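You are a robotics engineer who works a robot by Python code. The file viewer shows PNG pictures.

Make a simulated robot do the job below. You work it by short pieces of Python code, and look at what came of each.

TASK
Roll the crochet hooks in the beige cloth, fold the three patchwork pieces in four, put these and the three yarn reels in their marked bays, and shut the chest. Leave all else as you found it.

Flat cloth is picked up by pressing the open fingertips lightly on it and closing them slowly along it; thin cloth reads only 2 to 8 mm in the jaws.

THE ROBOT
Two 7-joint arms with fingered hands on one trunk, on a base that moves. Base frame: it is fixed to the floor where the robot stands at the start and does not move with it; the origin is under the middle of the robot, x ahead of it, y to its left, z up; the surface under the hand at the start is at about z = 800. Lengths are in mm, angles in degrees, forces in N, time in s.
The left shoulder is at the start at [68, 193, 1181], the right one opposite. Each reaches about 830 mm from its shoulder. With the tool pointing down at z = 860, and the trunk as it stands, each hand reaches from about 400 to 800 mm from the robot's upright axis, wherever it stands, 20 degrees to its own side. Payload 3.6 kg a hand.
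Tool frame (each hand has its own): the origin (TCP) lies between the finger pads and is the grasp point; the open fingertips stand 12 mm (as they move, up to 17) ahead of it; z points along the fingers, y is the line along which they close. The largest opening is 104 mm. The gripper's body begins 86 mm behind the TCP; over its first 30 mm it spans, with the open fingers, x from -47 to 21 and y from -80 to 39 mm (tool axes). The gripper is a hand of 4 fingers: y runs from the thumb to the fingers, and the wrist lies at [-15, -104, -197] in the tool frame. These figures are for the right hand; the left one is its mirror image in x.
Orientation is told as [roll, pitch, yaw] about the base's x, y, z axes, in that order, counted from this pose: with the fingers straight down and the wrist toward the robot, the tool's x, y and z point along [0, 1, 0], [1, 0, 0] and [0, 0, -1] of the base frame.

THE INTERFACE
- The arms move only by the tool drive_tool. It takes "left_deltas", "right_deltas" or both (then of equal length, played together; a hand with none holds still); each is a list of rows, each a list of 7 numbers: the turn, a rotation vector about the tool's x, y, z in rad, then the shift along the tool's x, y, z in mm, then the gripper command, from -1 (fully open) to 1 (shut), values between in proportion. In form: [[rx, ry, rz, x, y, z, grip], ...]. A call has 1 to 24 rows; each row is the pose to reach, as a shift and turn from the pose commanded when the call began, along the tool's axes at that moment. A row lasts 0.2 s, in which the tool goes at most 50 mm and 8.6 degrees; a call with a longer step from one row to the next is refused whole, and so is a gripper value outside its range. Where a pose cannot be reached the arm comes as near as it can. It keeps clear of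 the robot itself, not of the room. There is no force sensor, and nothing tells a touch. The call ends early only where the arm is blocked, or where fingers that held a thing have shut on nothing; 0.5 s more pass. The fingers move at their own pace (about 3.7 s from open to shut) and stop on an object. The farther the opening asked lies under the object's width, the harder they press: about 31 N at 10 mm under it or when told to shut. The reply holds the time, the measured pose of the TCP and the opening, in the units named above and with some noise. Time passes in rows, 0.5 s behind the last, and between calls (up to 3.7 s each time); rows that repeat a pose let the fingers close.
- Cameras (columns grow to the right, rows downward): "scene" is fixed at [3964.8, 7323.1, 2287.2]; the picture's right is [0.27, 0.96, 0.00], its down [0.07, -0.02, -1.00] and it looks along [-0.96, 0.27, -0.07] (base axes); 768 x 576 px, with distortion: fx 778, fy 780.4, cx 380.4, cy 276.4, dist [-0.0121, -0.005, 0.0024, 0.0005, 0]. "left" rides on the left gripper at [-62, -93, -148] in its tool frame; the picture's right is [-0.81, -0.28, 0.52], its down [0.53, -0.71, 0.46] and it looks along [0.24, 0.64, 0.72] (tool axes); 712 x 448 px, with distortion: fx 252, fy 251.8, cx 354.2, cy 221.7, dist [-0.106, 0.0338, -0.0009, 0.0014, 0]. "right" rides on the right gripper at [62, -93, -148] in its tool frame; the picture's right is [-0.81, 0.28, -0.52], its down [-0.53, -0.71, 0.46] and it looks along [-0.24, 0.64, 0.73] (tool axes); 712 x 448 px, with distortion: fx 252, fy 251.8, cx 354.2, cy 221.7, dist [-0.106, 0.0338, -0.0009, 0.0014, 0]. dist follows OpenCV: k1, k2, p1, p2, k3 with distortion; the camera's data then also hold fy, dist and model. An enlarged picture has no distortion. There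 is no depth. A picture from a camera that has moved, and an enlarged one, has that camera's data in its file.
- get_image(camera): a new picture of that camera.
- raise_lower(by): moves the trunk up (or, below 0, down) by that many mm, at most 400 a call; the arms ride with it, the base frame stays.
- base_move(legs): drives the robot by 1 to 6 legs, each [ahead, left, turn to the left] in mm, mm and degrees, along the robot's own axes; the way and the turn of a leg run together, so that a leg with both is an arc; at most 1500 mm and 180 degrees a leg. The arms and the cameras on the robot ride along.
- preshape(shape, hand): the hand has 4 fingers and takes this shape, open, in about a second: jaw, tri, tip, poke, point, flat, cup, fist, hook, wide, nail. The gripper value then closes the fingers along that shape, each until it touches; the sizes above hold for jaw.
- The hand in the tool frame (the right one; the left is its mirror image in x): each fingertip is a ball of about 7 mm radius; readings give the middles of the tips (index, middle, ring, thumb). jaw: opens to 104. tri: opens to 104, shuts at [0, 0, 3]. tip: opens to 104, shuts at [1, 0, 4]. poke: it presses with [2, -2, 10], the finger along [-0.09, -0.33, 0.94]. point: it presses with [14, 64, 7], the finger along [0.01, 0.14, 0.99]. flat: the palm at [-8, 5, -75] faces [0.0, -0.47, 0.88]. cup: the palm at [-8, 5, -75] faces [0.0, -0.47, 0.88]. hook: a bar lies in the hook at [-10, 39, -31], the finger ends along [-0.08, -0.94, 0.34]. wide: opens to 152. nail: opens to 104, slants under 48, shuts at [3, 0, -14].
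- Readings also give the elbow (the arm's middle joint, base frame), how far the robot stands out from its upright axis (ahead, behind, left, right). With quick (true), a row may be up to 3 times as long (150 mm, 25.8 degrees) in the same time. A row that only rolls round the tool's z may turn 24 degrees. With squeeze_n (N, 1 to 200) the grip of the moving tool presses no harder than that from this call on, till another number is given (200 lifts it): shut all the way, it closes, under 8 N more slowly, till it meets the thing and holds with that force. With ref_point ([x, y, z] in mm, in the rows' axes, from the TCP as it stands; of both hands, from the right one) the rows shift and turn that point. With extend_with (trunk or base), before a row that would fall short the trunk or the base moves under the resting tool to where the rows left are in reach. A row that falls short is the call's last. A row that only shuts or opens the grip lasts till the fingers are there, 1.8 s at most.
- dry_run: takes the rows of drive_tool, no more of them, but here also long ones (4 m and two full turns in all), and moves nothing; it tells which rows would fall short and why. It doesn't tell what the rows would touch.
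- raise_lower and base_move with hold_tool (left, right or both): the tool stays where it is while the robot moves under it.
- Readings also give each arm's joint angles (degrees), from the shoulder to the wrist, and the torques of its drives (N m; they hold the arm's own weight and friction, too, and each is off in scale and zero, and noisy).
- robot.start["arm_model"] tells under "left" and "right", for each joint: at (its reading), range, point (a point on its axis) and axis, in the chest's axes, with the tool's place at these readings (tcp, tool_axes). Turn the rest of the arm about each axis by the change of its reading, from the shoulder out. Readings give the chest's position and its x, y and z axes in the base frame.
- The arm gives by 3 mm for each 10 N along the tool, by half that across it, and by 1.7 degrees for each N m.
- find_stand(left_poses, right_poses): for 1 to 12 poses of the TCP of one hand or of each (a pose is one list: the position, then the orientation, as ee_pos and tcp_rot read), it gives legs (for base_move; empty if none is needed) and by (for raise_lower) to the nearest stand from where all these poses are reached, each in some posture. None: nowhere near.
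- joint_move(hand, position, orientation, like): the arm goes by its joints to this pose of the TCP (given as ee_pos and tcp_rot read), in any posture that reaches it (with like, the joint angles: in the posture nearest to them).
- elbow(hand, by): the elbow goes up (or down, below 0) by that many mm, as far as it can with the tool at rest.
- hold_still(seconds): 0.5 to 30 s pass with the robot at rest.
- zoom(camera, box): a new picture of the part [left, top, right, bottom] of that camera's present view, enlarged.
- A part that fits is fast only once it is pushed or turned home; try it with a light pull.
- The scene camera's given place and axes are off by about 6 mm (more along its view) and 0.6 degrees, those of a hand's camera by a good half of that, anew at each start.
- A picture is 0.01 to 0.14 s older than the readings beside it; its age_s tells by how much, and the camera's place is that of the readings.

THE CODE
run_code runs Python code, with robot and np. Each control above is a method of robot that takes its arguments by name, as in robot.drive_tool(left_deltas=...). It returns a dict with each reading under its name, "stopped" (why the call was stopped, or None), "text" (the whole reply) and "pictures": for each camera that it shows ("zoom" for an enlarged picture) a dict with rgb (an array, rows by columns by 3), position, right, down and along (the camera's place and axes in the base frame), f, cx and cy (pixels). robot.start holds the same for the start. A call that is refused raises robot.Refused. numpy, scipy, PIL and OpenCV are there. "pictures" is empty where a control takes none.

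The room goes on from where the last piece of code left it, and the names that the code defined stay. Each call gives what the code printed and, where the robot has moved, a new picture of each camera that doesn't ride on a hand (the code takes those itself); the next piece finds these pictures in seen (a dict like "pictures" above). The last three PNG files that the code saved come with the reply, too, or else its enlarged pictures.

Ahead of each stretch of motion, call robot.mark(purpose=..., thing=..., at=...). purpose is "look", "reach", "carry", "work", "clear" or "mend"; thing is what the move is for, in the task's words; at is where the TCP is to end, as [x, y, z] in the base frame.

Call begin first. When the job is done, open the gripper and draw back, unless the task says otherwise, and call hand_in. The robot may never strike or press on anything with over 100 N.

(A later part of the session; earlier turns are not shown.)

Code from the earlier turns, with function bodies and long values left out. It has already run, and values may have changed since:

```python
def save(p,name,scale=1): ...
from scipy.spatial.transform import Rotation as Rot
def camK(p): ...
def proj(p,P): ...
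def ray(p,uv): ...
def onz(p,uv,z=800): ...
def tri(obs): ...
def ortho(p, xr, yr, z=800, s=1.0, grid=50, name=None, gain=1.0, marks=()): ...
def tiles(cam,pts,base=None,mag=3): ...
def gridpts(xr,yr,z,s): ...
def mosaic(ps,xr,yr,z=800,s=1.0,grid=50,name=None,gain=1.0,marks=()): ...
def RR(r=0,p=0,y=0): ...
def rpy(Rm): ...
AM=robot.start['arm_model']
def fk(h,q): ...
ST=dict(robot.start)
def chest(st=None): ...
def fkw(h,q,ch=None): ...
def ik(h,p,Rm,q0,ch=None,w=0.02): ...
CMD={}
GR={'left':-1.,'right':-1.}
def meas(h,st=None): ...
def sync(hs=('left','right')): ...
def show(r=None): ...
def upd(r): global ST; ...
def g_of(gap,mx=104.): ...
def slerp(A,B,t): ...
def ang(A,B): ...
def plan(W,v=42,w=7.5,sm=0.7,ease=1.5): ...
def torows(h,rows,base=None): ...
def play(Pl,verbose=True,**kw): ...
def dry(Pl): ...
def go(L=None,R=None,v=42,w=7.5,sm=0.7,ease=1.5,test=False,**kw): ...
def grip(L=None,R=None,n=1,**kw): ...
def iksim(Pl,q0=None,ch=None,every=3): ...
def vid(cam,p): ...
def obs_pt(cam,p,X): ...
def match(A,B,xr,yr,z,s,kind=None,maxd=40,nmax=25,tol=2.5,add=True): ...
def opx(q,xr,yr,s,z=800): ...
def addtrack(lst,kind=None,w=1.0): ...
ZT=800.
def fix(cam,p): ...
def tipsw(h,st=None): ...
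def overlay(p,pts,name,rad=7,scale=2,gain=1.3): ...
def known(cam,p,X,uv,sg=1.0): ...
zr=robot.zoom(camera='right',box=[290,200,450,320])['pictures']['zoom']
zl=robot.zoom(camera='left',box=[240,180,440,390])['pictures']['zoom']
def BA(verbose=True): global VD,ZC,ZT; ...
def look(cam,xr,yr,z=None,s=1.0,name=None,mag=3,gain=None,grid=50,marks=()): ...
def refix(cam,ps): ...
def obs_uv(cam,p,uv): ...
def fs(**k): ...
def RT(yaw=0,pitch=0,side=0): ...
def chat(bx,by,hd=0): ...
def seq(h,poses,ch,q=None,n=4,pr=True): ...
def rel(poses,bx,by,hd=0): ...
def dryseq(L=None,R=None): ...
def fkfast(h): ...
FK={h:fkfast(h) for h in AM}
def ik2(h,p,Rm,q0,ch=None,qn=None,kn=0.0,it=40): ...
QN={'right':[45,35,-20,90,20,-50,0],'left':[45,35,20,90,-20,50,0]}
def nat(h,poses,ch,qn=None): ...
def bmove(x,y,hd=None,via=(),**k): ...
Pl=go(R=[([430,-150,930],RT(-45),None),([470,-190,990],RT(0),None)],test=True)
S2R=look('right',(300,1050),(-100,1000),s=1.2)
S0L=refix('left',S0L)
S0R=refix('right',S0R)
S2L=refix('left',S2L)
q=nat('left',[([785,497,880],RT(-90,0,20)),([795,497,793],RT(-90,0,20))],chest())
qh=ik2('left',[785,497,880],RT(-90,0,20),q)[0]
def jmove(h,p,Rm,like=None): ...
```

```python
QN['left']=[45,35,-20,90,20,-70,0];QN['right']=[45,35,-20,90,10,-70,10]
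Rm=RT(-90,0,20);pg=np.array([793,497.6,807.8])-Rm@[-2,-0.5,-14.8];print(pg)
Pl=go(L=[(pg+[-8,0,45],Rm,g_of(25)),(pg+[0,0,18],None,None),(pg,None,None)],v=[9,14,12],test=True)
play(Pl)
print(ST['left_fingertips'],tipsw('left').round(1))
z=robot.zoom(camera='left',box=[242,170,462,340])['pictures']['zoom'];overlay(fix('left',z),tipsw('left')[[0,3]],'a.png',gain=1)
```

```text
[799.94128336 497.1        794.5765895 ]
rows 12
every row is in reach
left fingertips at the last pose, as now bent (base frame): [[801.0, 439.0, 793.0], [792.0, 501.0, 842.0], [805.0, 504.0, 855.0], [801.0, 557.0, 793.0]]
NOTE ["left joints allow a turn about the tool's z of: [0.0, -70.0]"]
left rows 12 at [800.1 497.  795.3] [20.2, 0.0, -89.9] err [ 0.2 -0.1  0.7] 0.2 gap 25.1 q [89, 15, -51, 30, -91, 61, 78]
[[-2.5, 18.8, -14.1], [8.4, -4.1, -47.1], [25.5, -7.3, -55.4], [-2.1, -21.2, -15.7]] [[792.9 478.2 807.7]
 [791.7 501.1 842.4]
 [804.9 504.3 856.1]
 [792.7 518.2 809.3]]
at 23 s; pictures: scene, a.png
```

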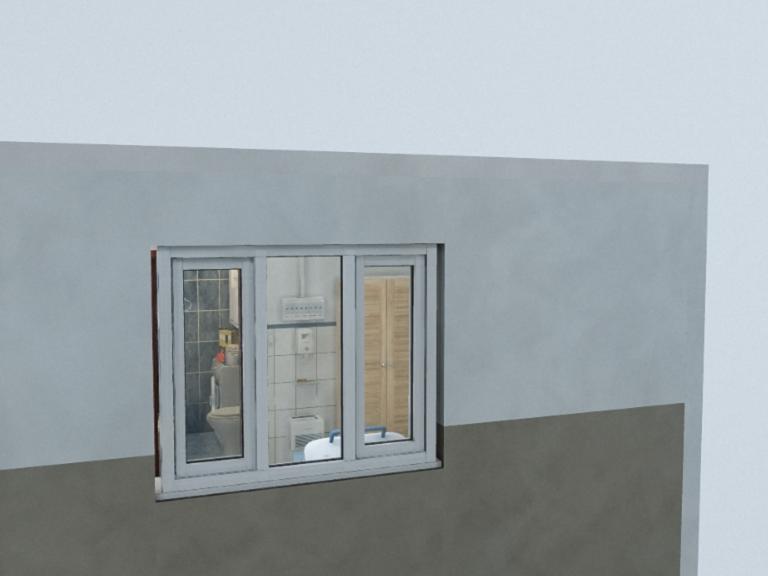

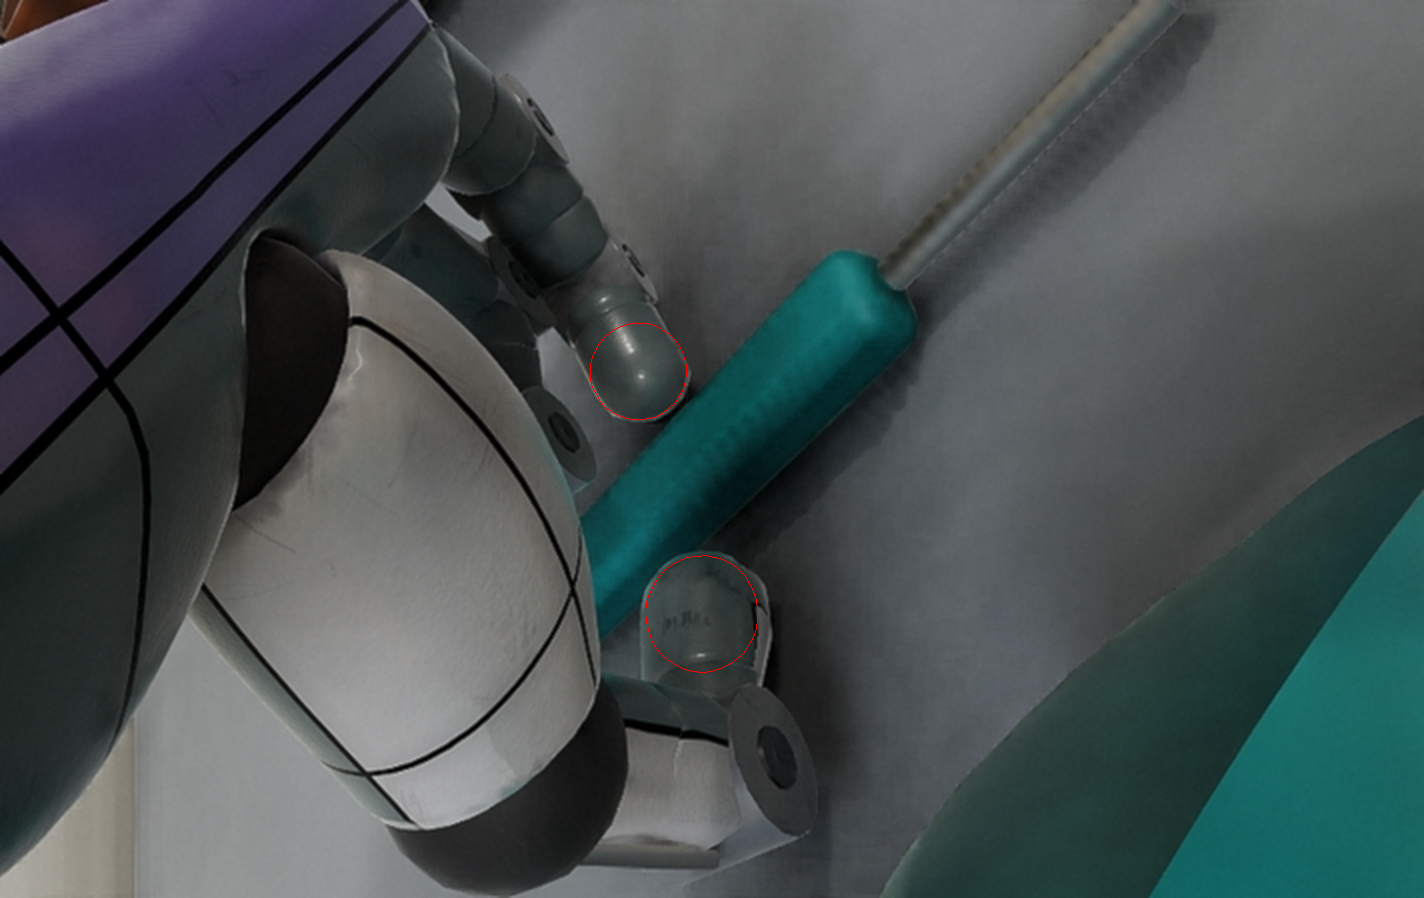

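```python
grip(L=1.0,squeeze_n=8)
print(ST['left_fingertips'])
robot.mark(purpose='carry',thing='teal crochet hook',at=[400,570,800])
p=CMD['left'][0]
go(L=[(p+[0,0,30],None,None),(p+[-30,15,110],None,None),([700,540,970],RT(-75,0,20),None)],v=[12,35,42])
z=robot.zoom(camera='left',box=[222,130,502,350])['pictures']['zoom'];overlay(fix('left',z),tipsw('left')[[0,3]],'a.png',gain=1)
```

```text
NOTE ["left joints allow a turn about the tool's z of: [0.0, -70.0]"]
left rows 1 at [800.  496.9 795.4] [20.1, 0.0, -89.9] err [ 0.1 -0.2  0.8] 0.1 gap 10.8 q [89, 15, -51, 30, -91, 62, 78]
[[-3.5, 11.0, -13.8], [9.3, -2.8, -52.2], [24.7, -6.3, -60.6], [-2.9, -13.4, -15.5]]
NOTE ["left joints allow a turn about the tool's z of: [330.0, -50.0]"]
left rows 9 at [700.1 540.1 969.2] [19.8, -0.2, -75.0] err [ 0.1  0.1 -0.8] 0.3 gap 9.2 q [86, 48, -50, 97, -100, 67, 136]
at 27 s; pictures: scene, a.png
```

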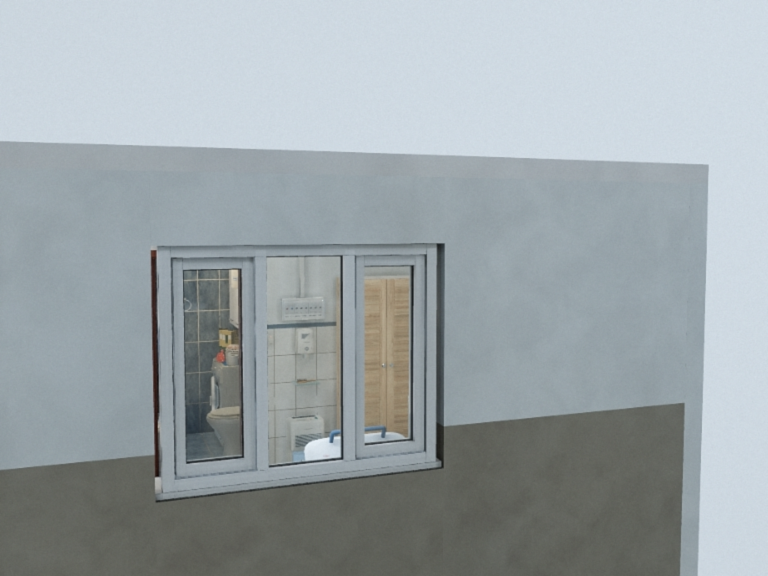

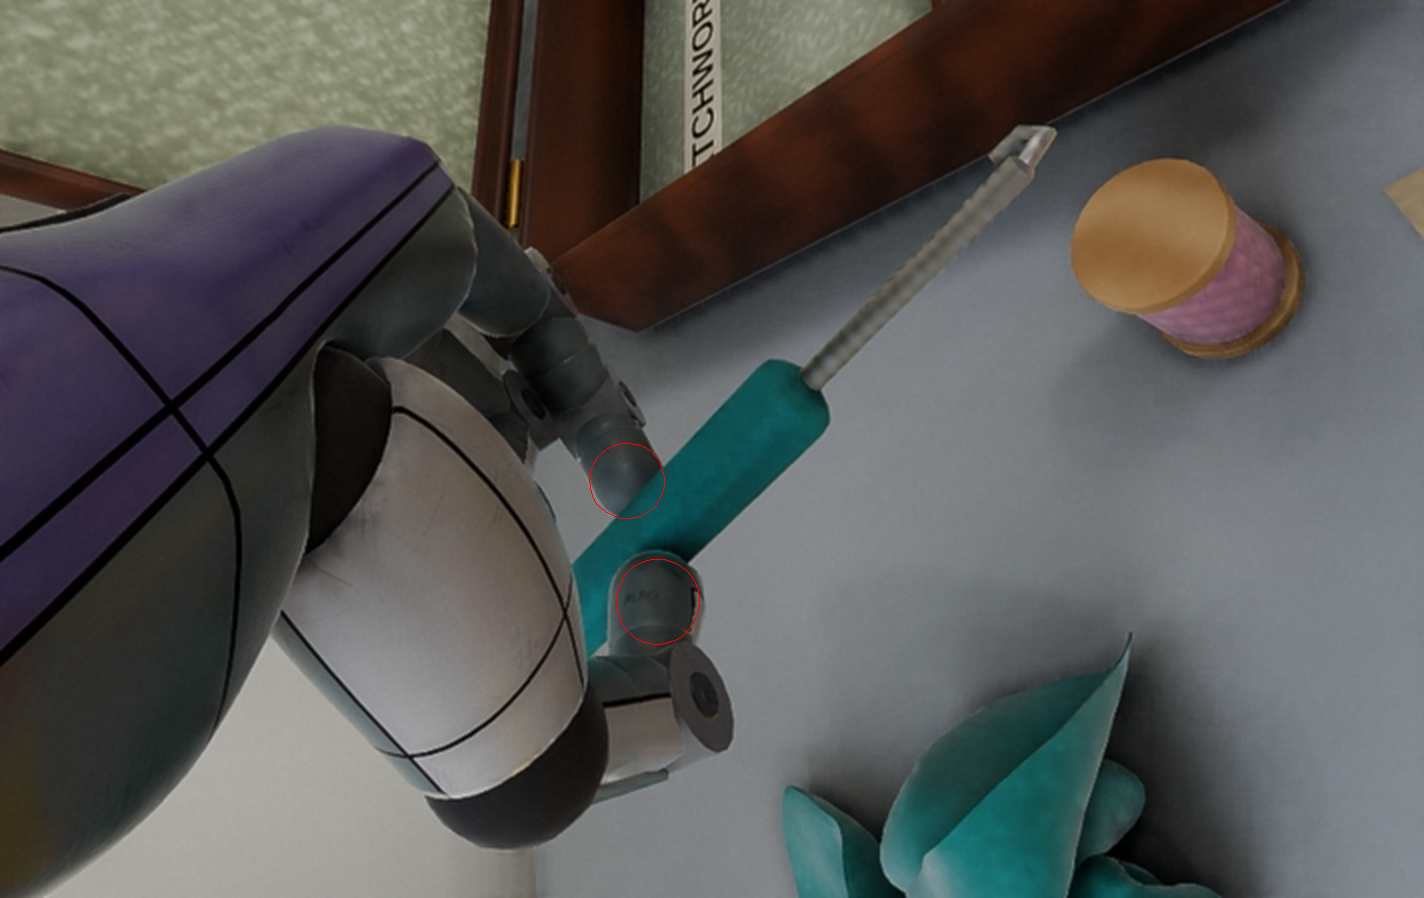

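```python
r=bmove(-100,545,0.2)
S4L=look('left',(150,700),(300,950),s=2);S4R=look('right',(150,700),(300,950),s=2)
save(S4L[0],'l.png',2)
```

```text
t 29.9 stopped None base [-111.4, 549.3, 0.8] chest [-59.4, 546.6, 1189.5] bow 27.1
  left [469.6, 722.8, 970.1] [19.8, -0.2, -74.8] gap 10.0 nail q [86.3, 47.9, -49.5, 96.9, -99.8, 67.4, 136.1] elb [156.0, 959.0, 1081.0]
  right [363.2, 363.1, 989.9] [0.2, 0.1, 0.9] gap 8.4 nail q [145.8, 60.6, -121.4, 131.9, -120.9, 65.3, -100.5] elb [126.0, 97.0, 1251.0]
at 30 s; pictures: scene, left_map.png, right_map.png, l.png
```

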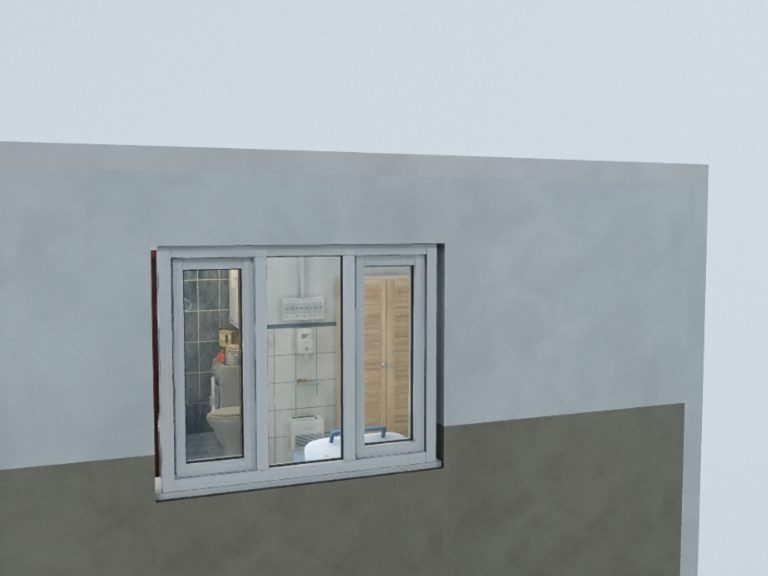

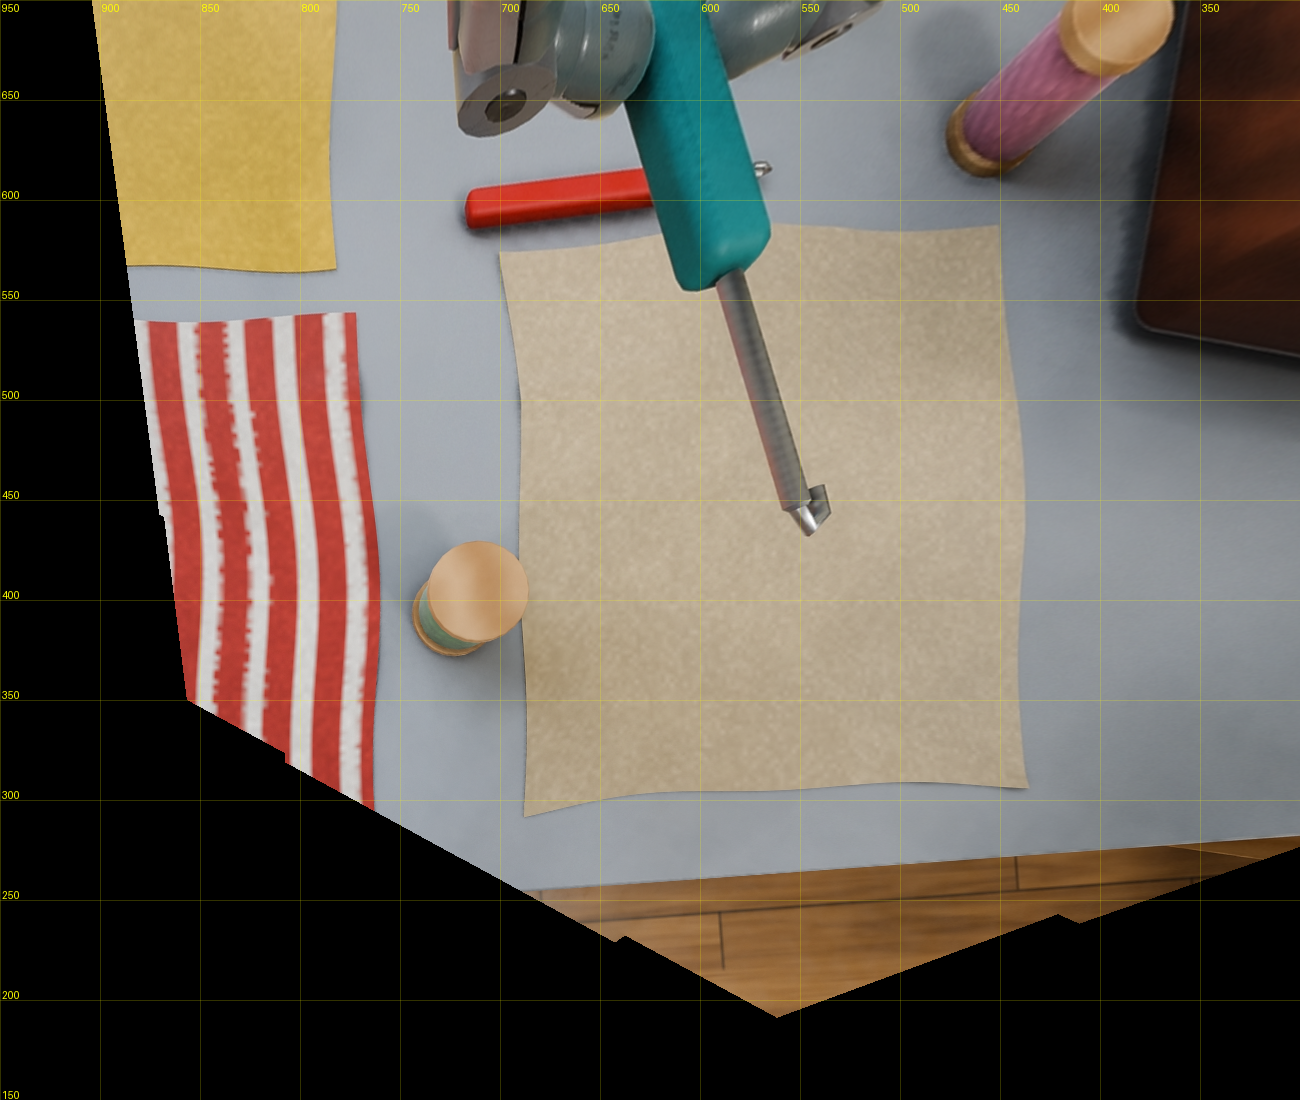

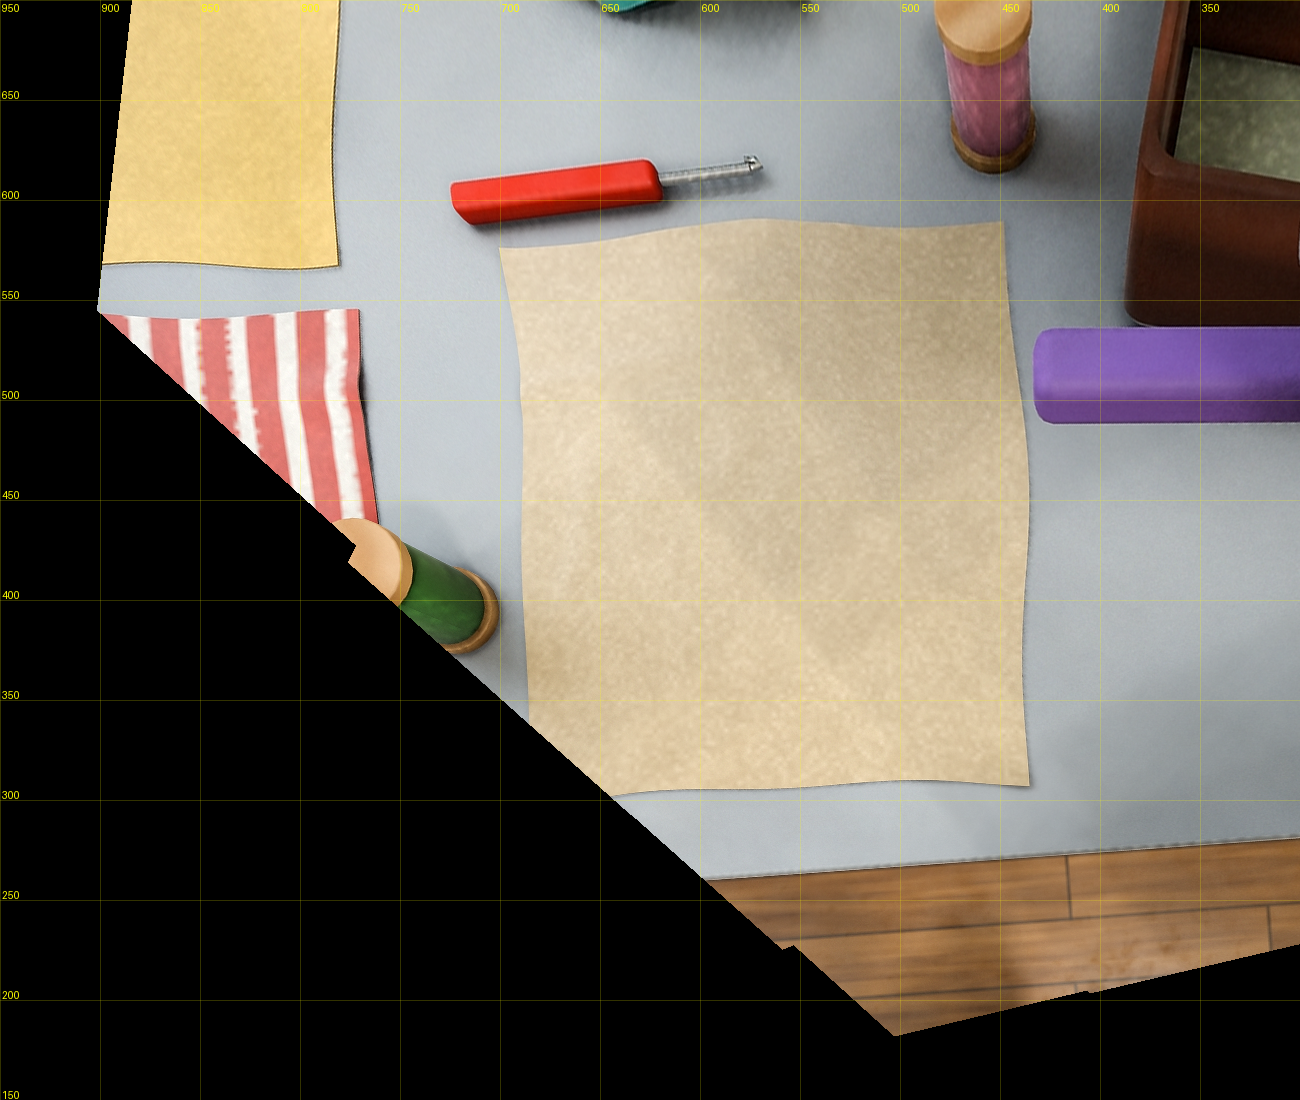

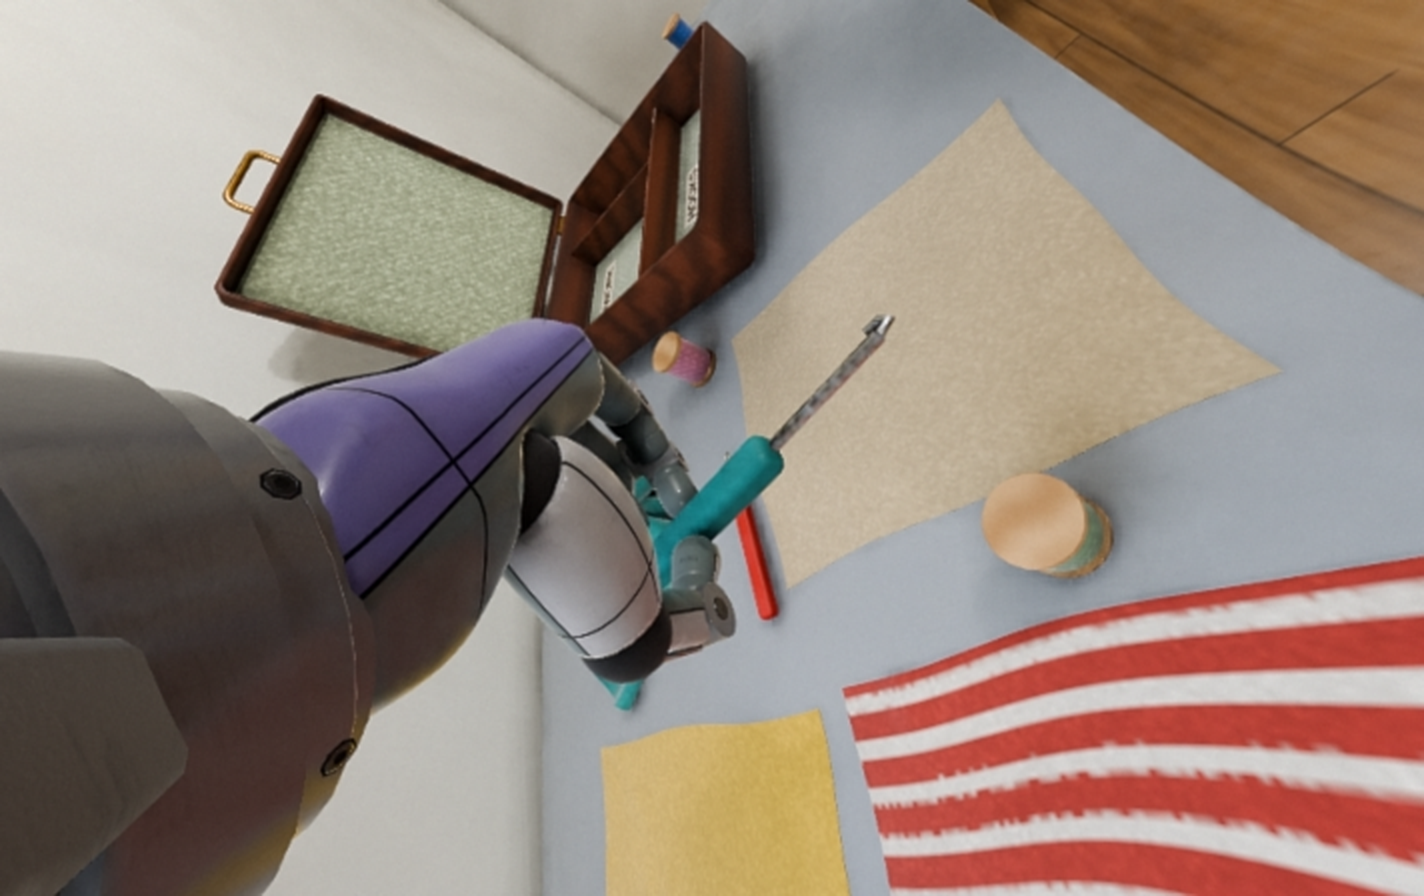

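```python
robot.mark(purpose='carry',thing='purple crochet hook',at=[381,576,797])
Pl=go(R=[([381,560,880],RT(3),None),([381,576,830],None,None),([381,576,797],None,None)],v=[42,30,14],test=True)
play(Pl)
grip(R=g_of(26))
print(ST['right_fingertips'])
robot.mark(purpose='clear',thing='purple crochet hook',at=[400,370,960])
go(R=[([381,576,850],None,None),([400,370,960],RT(10),None)],v=[25,42])
S5R=look('right',(250,650),(380,780),s=2.5,z=806,grid=20)
```

```text
rows 11
every row is in reach
right fingertips at the last pose, as now bent (base frame): [[391.0, 582.0, 810.0], [379.0, 567.0, 856.0], [378.0, 551.0, 863.0], [367.0, 578.0, 812.0]]
NOTE ["right joints allow a turn about the tool's z of: [120.0, -70.0]"]
right rows 11 at [380.7 576.4 797.1] [0.0, 0.1, 2.7] err [-0.3  0.4  0.1] 0.3 gap 8.4 q [113, 14, -121, 103, -143, 67, -70]
NOTE ["right joints allow a turn about the tool's z of: [120.0, -70.0]"]
right rows 1 at [380.9 576.3 797. ] [0.0, 0.1, 2.7] err [-0.1  0.3  0. ] 0.3 gap 25.7 q [113, 14, -121, 103, -143, 67, -69]
[[2.3, 19.9, -13.4], [-8.9, -4.3, -48.0], [-24.6, -7.3, -56.4], [3.3, -21.3, -15.4]]
NOTE ["right joints allow a turn about the tool's z of: [320.0, -30.0]"]
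right rows 10 at [400.  370.4 960.2] [0.2, -0.4, 9.9] err [0.  0.4 0.2] 0.5 gap 25.7 q [140, 58, -122, 123, -123, 54, -111]
at 37 s; pictures: scene, right_map.png
```

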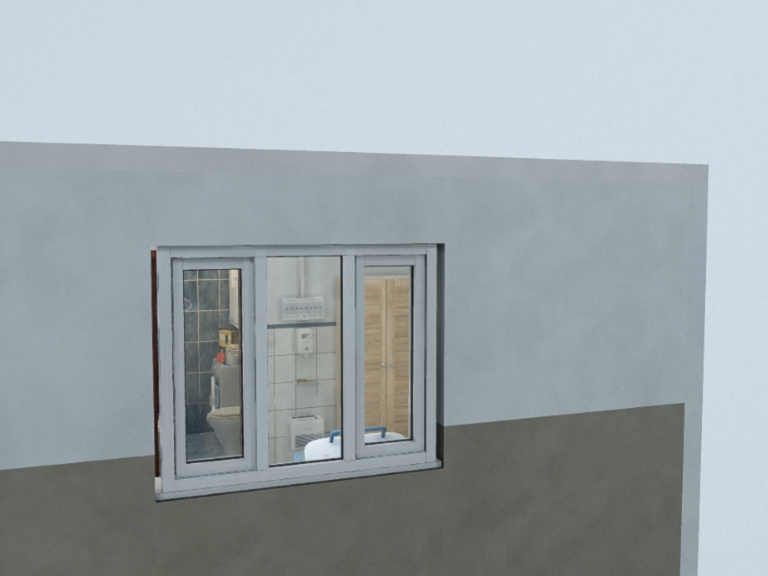

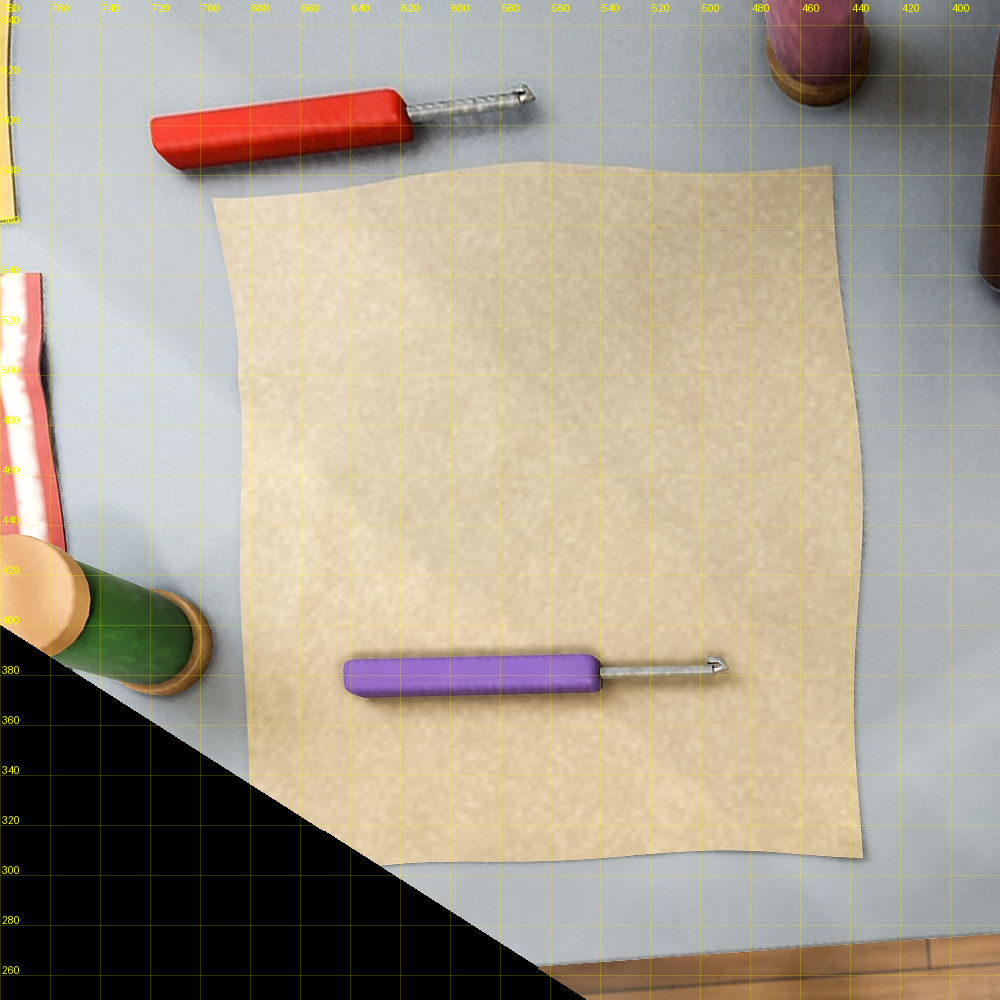

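```python
def jsim(h,q1,n=8):
    q0=np.array(ST[h+'_joint angles'])
    for t in np.linspace(0,1,n+1):
        p,Rm,P=fkw(h,q0+(np.array(q1)-q0)*t);print(round(t,2),p.round(),'wrist',P[5].round(),'elb',P[3].round())
for qn in ([45,35,-20,90,20,-70,0],[60,40,-50,90,20,-70,0],[80,40,-80,90,30,-70,20]):
    print(qn)
    nat('left',[([397,600,900],RT(1.5,0,20)),([397,583,808],RT(1.5,0,20)),([600,660,795],RT(7,0,0)),([322,640,812],RT(-15,0,0)),([430,640,830],RT(-15,30,0)),([570,640,812],RT(-15,0,0)),([300,640,820],RT(-15,-30,0))],chest(),qn)
qh=ik2('left',[400,610,920],RT(1.5,0,20),[60,10,-50,90,0,-90,0],None,[60,40,-50,90,20,-70,0],0.3)[0];print(qh)
jsim('left',qh)
```

```text
[45, 35, -20, 90, 20, -70, 0]
left [397, 600, 900] [20.0, 0.0, 2.0] [60, 1, -41, 108, -17, -113, 24] 0.0 elb [142. 729. 928.]
left [397, 583, 808] [20.0, 0.0, 2.0] [51, 0, -43, 98, -22, -98, 30] 0.0 elb [102. 722. 904.]
left [600, 660, 795] [0.0, 0.0, 7.0] [78, 1, -25, 45, 3, -59, 27] 0.0 elb [ 214.  734. 1004.]
left [322, 640, 812] [0.0, 0.0, -15.0] [33, 20, -27, 126, 10, -86, 20] 0.0 elb [ 12. 834. 886.]
left [430, 640, 830] [0.0, 30.0, -15.0] [71, 6, -28, 76, 24, -105, 11] 0.0 elb [188. 764. 971.]
left [570, 640, 812] [0.0, 0.0, -15.0] [73, 5, -25, 60, 20, -64, 3] 0.0 elb [196. 761. 981.]
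left [300, 640, 820] [-0.0, -30.0, -15.0] [3, 13, -16, 133, -3, -39, 9] 0.0 elb [-147.  802.  890.]
[60, 40, -50, 90, 20, -70, 0]
left [397, 600, 900] [20.0, 0.0, 2.0] [66, 8, -49, 108, -5, -114, 36] 2.8 elb [167. 763. 951.]
left [397, 583, 808] [20.0, 0.0, 2.0] [59, 7, -53, 98, -11, -101, 41] 0.0 elb [134. 756. 923.]
left [600, 660, 795] [0.0, 0.0, 7.0] [81, 6, -41, 45, 15, -58, 35] 0.0 elb [ 222.  756. 1015.]
left [322, 640, 812] [0.0, 0.0, -15.0] [42, 32, -39, 126, 15, -83, 35] 0.0 elb [ 44. 889. 919.]
left [430, 640, 830] [0.0, 30.0, -15.0] [76, 14, -41, 76, 37, -100, 19] 0.0 elb [200. 799. 993.]
left [570, 640, 812] [0.0, 0.0, -15.0] [77, 12, -40, 60, 29, -61, 12] 0.0 elb [205. 791. 998.]
left [300, 640, 820] [-0.0, -30.0, -15.0] [6, 21, -21, 133, -11, -40, 23] 0.0 elb [-130.  841.  896.]
[80, 40, -80, 90, 30, -70, 20]
left [397, 600, 900] [20.0, 0.0, 2.0] [84, 18, -70, 108, 18, -112, 59] 0.0 elb [ 215.  814. 1022.]
left [397, 583, 808] [20.0, 0.0, 2.0] [76, 15, -75, 98, 9, -102, 62] 0.0 elb [192. 797. 983.]
left [600, 660, 795] [0.0, 0.0, 7.0] [89, 11, -66, 45, 32, -54, 46] 0.0 elb [ 235.  779. 1044.]
left [322, 640, 812] [0.0, 0.0, -15.0] [65, 46, -68, 126, 21, -75, 58] 0.0 elb [ 108.  946. 1000.]
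left [430, 640, 830] [0.0, 30.0, -15.0] [88, 23, -65, 76, 57, -88, 30] 0.0 elb [ 220.  839. 1046.]
left [570, 640, 812] [0.0, 0.0, -15.0] [87, 20, -65, 60, 44, -53, 25] 0.0 elb [ 222.  823. 1038.]
left [300, 640, 820] [-0.0, -30.0, -15.0] [45, 53, -71, 133, -33, -60, 81] 0.0 elb [ 25. 973. 983.]
[  68.36684132    8.48941033  -47.67383679  109.33466377   -3.7599983
 -114.           33.80330856]
0.0 [469. 724. 970.] wrist [ 391.  811. 1161.] elb [ 156.  959. 1081.]
0.12 [ 487.  611. 1027.] wrist [ 389.  773. 1145.] elb [ 167.  940. 1063.]
0.25 [ 498.  547. 1104.] wrist [ 383.  736. 1132.] elb [ 175.  918. 1046.]
0.38 [ 517.  535. 1169.] wrist [ 374.  701. 1122.] elb [ 181.  895. 1029.]
0.5 [ 544.  559. 1189.] wrist [ 363.  667. 1114.] elb [ 185.  871. 1012.]
0.62 [ 563.  592. 1154.] wrist [ 349.  635. 1109.] elb [186. 846. 997.]
0.75 [ 554.  612. 1076.] wrist [ 333.  605. 1107.] elb [185. 821. 982.]
0.88 [501. 611. 987.] wrist [ 315.  578. 1107.] elb [181. 795. 970.]
1.0 [408. 603. 923.] wrist [ 297.  554. 1111.] elb [175. 768. 958.]
at 37 s; pictures: none, as the robot has not moved
```

```python
robot.mark(purpose='carry',thing='teal crochet hook',at=[398,586,808])
qh=ik2('left',[400,600,890],RT(1.5,0,12),[70,15,-60,100,10,-100,50],None,[80,40,-80,90,30,-70,20],0.3)[0];print(qh.round())
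jmove('left',[400,600,890],RT(1.5,0,12),qh)
zl=fix('left',robot.get_image(camera='left')['pictures']['left']);zr=fix('right',robot.zoom(camera='right',box=[0,0,300,190])['pictures']['zoom'])
zl=fix('left',robot.zoom(camera='left',box=[222,130,502,350])['pictures']['zoom'])
overlay(zl,tipsw('left')[[0,3]],'a.png',gain=1);overlay(zr,tipsw('left')[[0,3]],'b.png')
print(ST['left_fingertips'])
```

```text
[  81.   22.  -67.  110.   20. -105.   62.]
Traceback (most recent call last):
  File "code26", line 4, in <module>
    jmove('left',[400,600,890],RT(1.5,0,12),qh)
    ~~~~~^^^^^^^^^^^^^^^^^^^^^^^^^^^^^^^^^^^^^^
  File "code20", line 15, in jmove
    r=upd(robot.joint_move(hand=h,position=[float(x) for x in p],orientation=[float(x) for x in rpy(Rm)],**k));CMD[h]=(np.array(p,float),Rm);show();return r
          ~~~~~~~~~~~~~~~~^^^^^^^^^^^^^^^^^^^^^^^^^^^^^^^^^^^^^^^^^^^^^^^^^^^^^^^^^^^^^^^^^^^^^^^^^^^^^^^^^^^
Refused: it found no way there; nothing moved
at 37 s; pictures: scene
```

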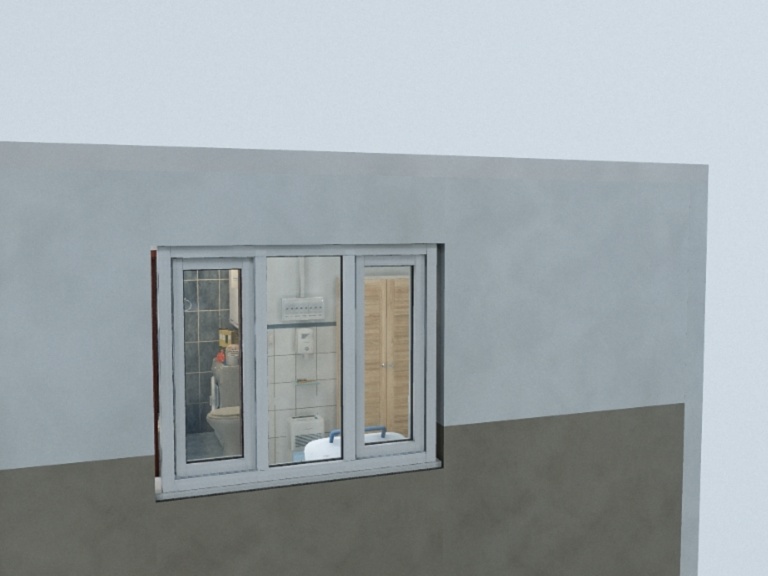

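```python
def jdev(h,q1,q0=None):
    q0=np.array(ST[h+'_joint angles'] if q0 is None else q0,float);c,C=chest()
    P=np.array([c+C@FK[h](q0+(np.array(q1)-q0)*t)[0] for t in np.linspace(0,1,21)]);a,b=P[0],P[-1];d=b-a
    t=np.clip((P-a)@d/(d@d),0,1);return np.linalg.norm(P-a-t[:,None]*d,axis=1).max(),min(a[2],b[2])-P[:,2].min(),np.linalg.norm(np.diff(P,axis=0),axis=1).sum()
res=[]
for x in (480,540,600):
  for y in (640,720):
    for z_ in (930,990):
      for pit in (-20,-35,-50):
        for yw in (0,-25):
            Rm=RT(yw,pit,10);q,e,el=ik2('left',[x,y,z_],Rm,[70,15,-50,90,10,-60,30],None,[75,35,-65,90,30,-70,20],0.3,it=25)
            if e<1 and q[5]<-20:
                d=jdev('left',q);res.append((round(d[2]+np.linalg.norm(np.array([x,y,z_])-[398,586,808])),x,y,z_,pit,yw,np.round(d).tolist(),q.round().astype(int).tolist()))
for r_ in sorted([r_ for r_ in res if r_[6][0]<175 and r_[6][1]<40])[:12]:print(r_)
```

```text
(558, 480, 640, 930, -50, 0, [165.0, 0.0, 402.0], [61, 30, -63, 111, -41, -74, 73])
(564, 480, 640, 930, -50, -25, [162.0, 0.0, 408.0], [38, 25, -27, 113, -10, -28, 29])
(581, 480, 720, 930, -50, 0, [162.0, 0.0, 382.0], [54, 40, -52, 115, -38, -64, 74])
(593, 540, 640, 930, -50, 0, [158.0, 0.0, 398.0], [67, 26, -62, 99, -38, -66, 75])
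(608, 480, 720, 930, -35, -25, [158.0, 0.0, 409.0], [53, 49, -38, 115, 11, -39, 37])
(611, 480, 720, 930, -50, -25, [162.0, 0.0, 412.0], [34, 34, -18, 113, 7, -21, 22])
(614, 540, 640, 930, -50, -25, [169.0, 0.0, 420.0], [48, 22, -28, 100, -5, -24, 26])
(617, 480, 640, 990, -50, -25, [142.0, 0.0, 410.0], [48, 32, -32, 120, -7, -39, 37])
(618, 540, 720, 930, -50, 0, [165.0, 0.0, 388.0], [60, 35, -51, 103, -36, -57, 74])
(639, 600, 640, 930, -50, 0, [150.0, 0.0, 397.0], [74, 21, -62, 83, -36, -59, 79])
(654, 480, 720, 990, -50, -25, [164.0, 0.0, 413.0], [41, 41, -20, 119, 7, -30, 30])
(655, 480, 640, 990, -50, 0, [163.0, 0.0, 449.0], [64, 29, -58, 118, -34, -78, 64])
at 37 s; pictures: none, as the robot has not moved
```

```python
Rm=RT(-20,-42,10);pw=[480,680,945]
qh=ik2('left',pw,Rm,[50,35,-35,110,0,-40,35],None,[75,35,-65,90,30,-70,20],0.3)[0];print(qh.round(),jdev('left',qh))
jmove('left',pw,Rm,qh)
Pl=go(L=[([400,595,870],RT(1.5,0,16),None)],test=True);iksim(Pl,every=2)
```

```text
[ 49.  38. -36. 118.  -7. -44.  43.] (np.float64(172.57642702007655), np.float64(0.0), np.float64(412.84717227564096))
Traceback (most recent call last):
  File "code28", line 4, in <module>
    jmove('left',pw,Rm,qh)
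    ~~~~~^^^^^^^^^^^^^^^^^
  File "code20", line 15, in jmove
    r=upd(robot.joint_move(hand=h,position=[float(x) for x in p],orientation=[float(x) for x in rpy(Rm)],**k));CMD[h]=(np.array(p,float),Rm);show();return r
          ~~~~~~~~~~~~~~~~^^^^^^^^^^^^^^^^^^^^^^^^^^^^^^^^^^^^^^^^^^^^^^^^^^^^^^^^^^^^^^^^^^^^^^^^^^^^^^^^^^^
Refused: it found no way there; nothing moved
at 37 s; pictures: scene
```

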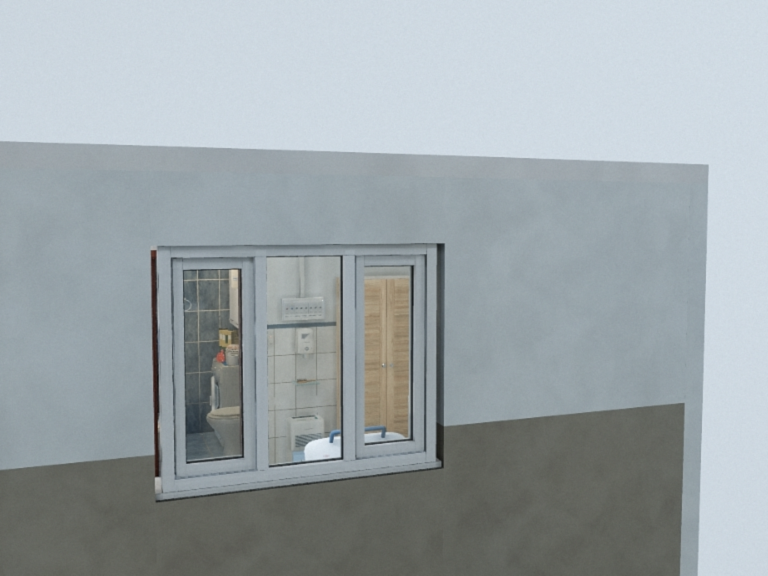

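```python
def jpath(h,qs,n=6):
    c,C=chest();C=Rot.from_matrix(C).as_matrix();q0=np.array(ST[h+'_joint angles'],float);out=[]
    for q1 in qs:
        q1=np.array(q1,float)
        for t in np.arange(1,n+1)/n:
            p,Rm,_,_=FK[h](q0+(q1-q0)*t);out.append((c+C@p,C@Rm))
        q0=q1
    return out
fin=[([400,595,870],RT(1.5,0,14)),([398,586,808],RT(1.5,0,18))]
print('direct');dryseq(L=fin)
for qm in ([49,38,-36,118,-7,-44,43],[38,25,-27,113,-10,-28,29],[61,30,-63,111,-41,-74,73],[60,35,-51,103,-36,-57,74]):
    A=jpath('left',[qm],n=14);print(qm,[a[0].round().tolist() for a in A[1::3]]);dryseq(L=A+fin)
```

```text
direct
left hand would fall short: row 1, 2 (row 1: joint 5, 7 at its end (1 is at the shoulder); short by 80.0 mm and 34.0 degrees; another posture of the arm reaches the last pose; with extend_with the robot looks for a place from which the rows are in reach)
[49, 38, -36, 118, -7, -44, 43] [[463.0, 643.0, 993.0], [460.0, 580.0, 1055.0], [482.0, 590.0, 1092.0], [505.0, 638.0, 1053.0], [482.0, 677.0, 947.0]]
every row is in reach
[38, 25, -27, 113, -10, -28, 29] [[458.0, 636.0, 983.0], [450.0, 561.0, 1033.0], [469.0, 561.0, 1065.0], [494.0, 604.0, 1028.0], [478.0, 640.0, 923.0]]
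every row is in reach
[61, 30, -63, 111, -41, -74, 73] [[478.0, 636.0, 985.0], [486.0, 556.0, 1033.0], [504.0, 549.0, 1061.0], [516.0, 593.0, 1025.0], [481.0, 647.0, 927.0]]
every row is in reach
[60, 35, -51, 103, -36, -57, 74] [[481.0, 652.0, 987.0], [501.0, 593.0, 1032.0], [532.0, 600.0, 1060.0], [557.0, 655.0, 1028.0], [540.0, 722.0, 935.0]]
every row is in reach
at 37 s; pictures: scene
```

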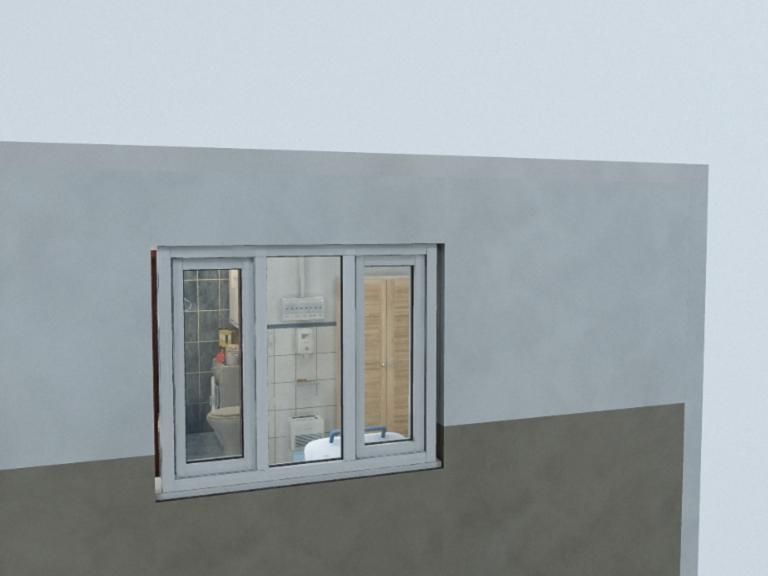

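```python
A=jpath('left',[[38,25,-27,113,-10,-28,29]],n=14)
for a in A[1::2]: print(a[0].round(),rpy(a[1]).round())
best=None
for via in ([([480,640,930],RT(-40,-35,15))],[([480,640,950],RT(-35,-55,10))],[([470,610,980],RT(-40,-60,10))],[([470,590,1020],RT(-45,-70,10))]):
    Pl=plan({'left':[v+(None,) for v in via]+[([400,595,870],RT(1.5,0,14),None)]});Pl['left'].append((np.array([398,586,808.]),RT(1.5,0,18),1.))
    print(via[0][0],len(Pl['left']));r=dry(Pl)
```

```text
[458. 636. 983.] [ 26. -18. -89.]
[ 450.  577. 1015.] [ 37. -34. -98.]
[ 454.  554. 1049.] [  49.  -48. -102.]
[ 469.  561. 1065.] [ 55. -60. -97.]
[ 488.  588. 1050.] [ 45. -66. -75.]
[495. 619. 999.] [ 23. -63. -43.]
[478. 640. 923.] [ 11. -49. -26.]
[480, 640, 930] 17
every row is in reach
left fingertips at the last pose, as now bent (base frame): [[409.0, 579.0, 820.0], [395.0, 578.0, 863.0], [392.0, 591.0, 875.0], [384.0, 578.0, 821.0]]
[480, 640, 950] 20
every row is in reach
left fingertips at the last pose, as now bent (base frame): [[409.0, 579.0, 820.0], [395.0, 578.0, 863.0], [392.0, 591.0, 875.0], [384.0, 578.0, 821.0]]
[470, 610, 980] 22
every row is in reach
left fingertips at the last pose, as now bent (base frame): [[409.0, 579.0, 820.0], [395.0, 578.0, 863.0], [392.0, 591.0, 875.0], [384.0, 578.0, 821.0]]
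[470, 590, 1020] 24
every row is in reach
left fingertips at the last pose, as now bent (base frame): [[409.0, 579.0, 820.0], [395.0, 578.0, 863.0], [392.0, 591.0, 875.0], [384.0, 578.0, 821.0]]
at 37 s; pictures: scene
```

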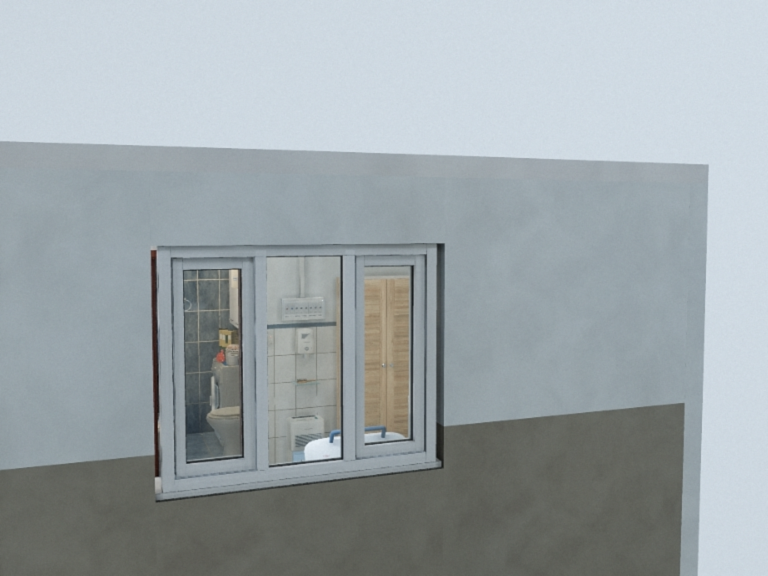

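```python
go(L=[([480,640,935],RT(-40,-38,15),None),([400,595,860],RT(1.5,0,16),None)])
zr=fix('right',robot.zoom(camera='right',box=[0,60,300,250])['pictures']['zoom'])
zl=fix('left',robot.zoom(camera='left',box=[222,130,502,350])['pictures']['zoom'])
overlay(zl,tipsw('left')[[0,3]],'a.png',gain=1);overlay(zr,tipsw('left')[[0,3]],'b.png')
print(ST['left_fingertips'],tipsw('left').round(1))
```

```text
NOTE ["left joints allow a turn about the tool's z of: [170.0, -120.0]"]
left rows 16 at [399.7 595.3 860.1] [16.1, 0.0, 1.4] err [-0.3  0.3  0.1] 0.1 gap 10.0 q [119, 17, -116, 106, 47, -83, 95]
[[-4.4, 10.5, -14.0], [9.0, -2.7, -56.2], [25.2, -5.2, -63.1], [-2.1, -14.0, -14.7]] [[410.4 587.4 872.3]
 [397.2 588.3 916.6]
 [394.3 601.9 927.7]
 [385.9 588.9 873.6]]
at 42 s; pictures: scene, a.png, b.png
```

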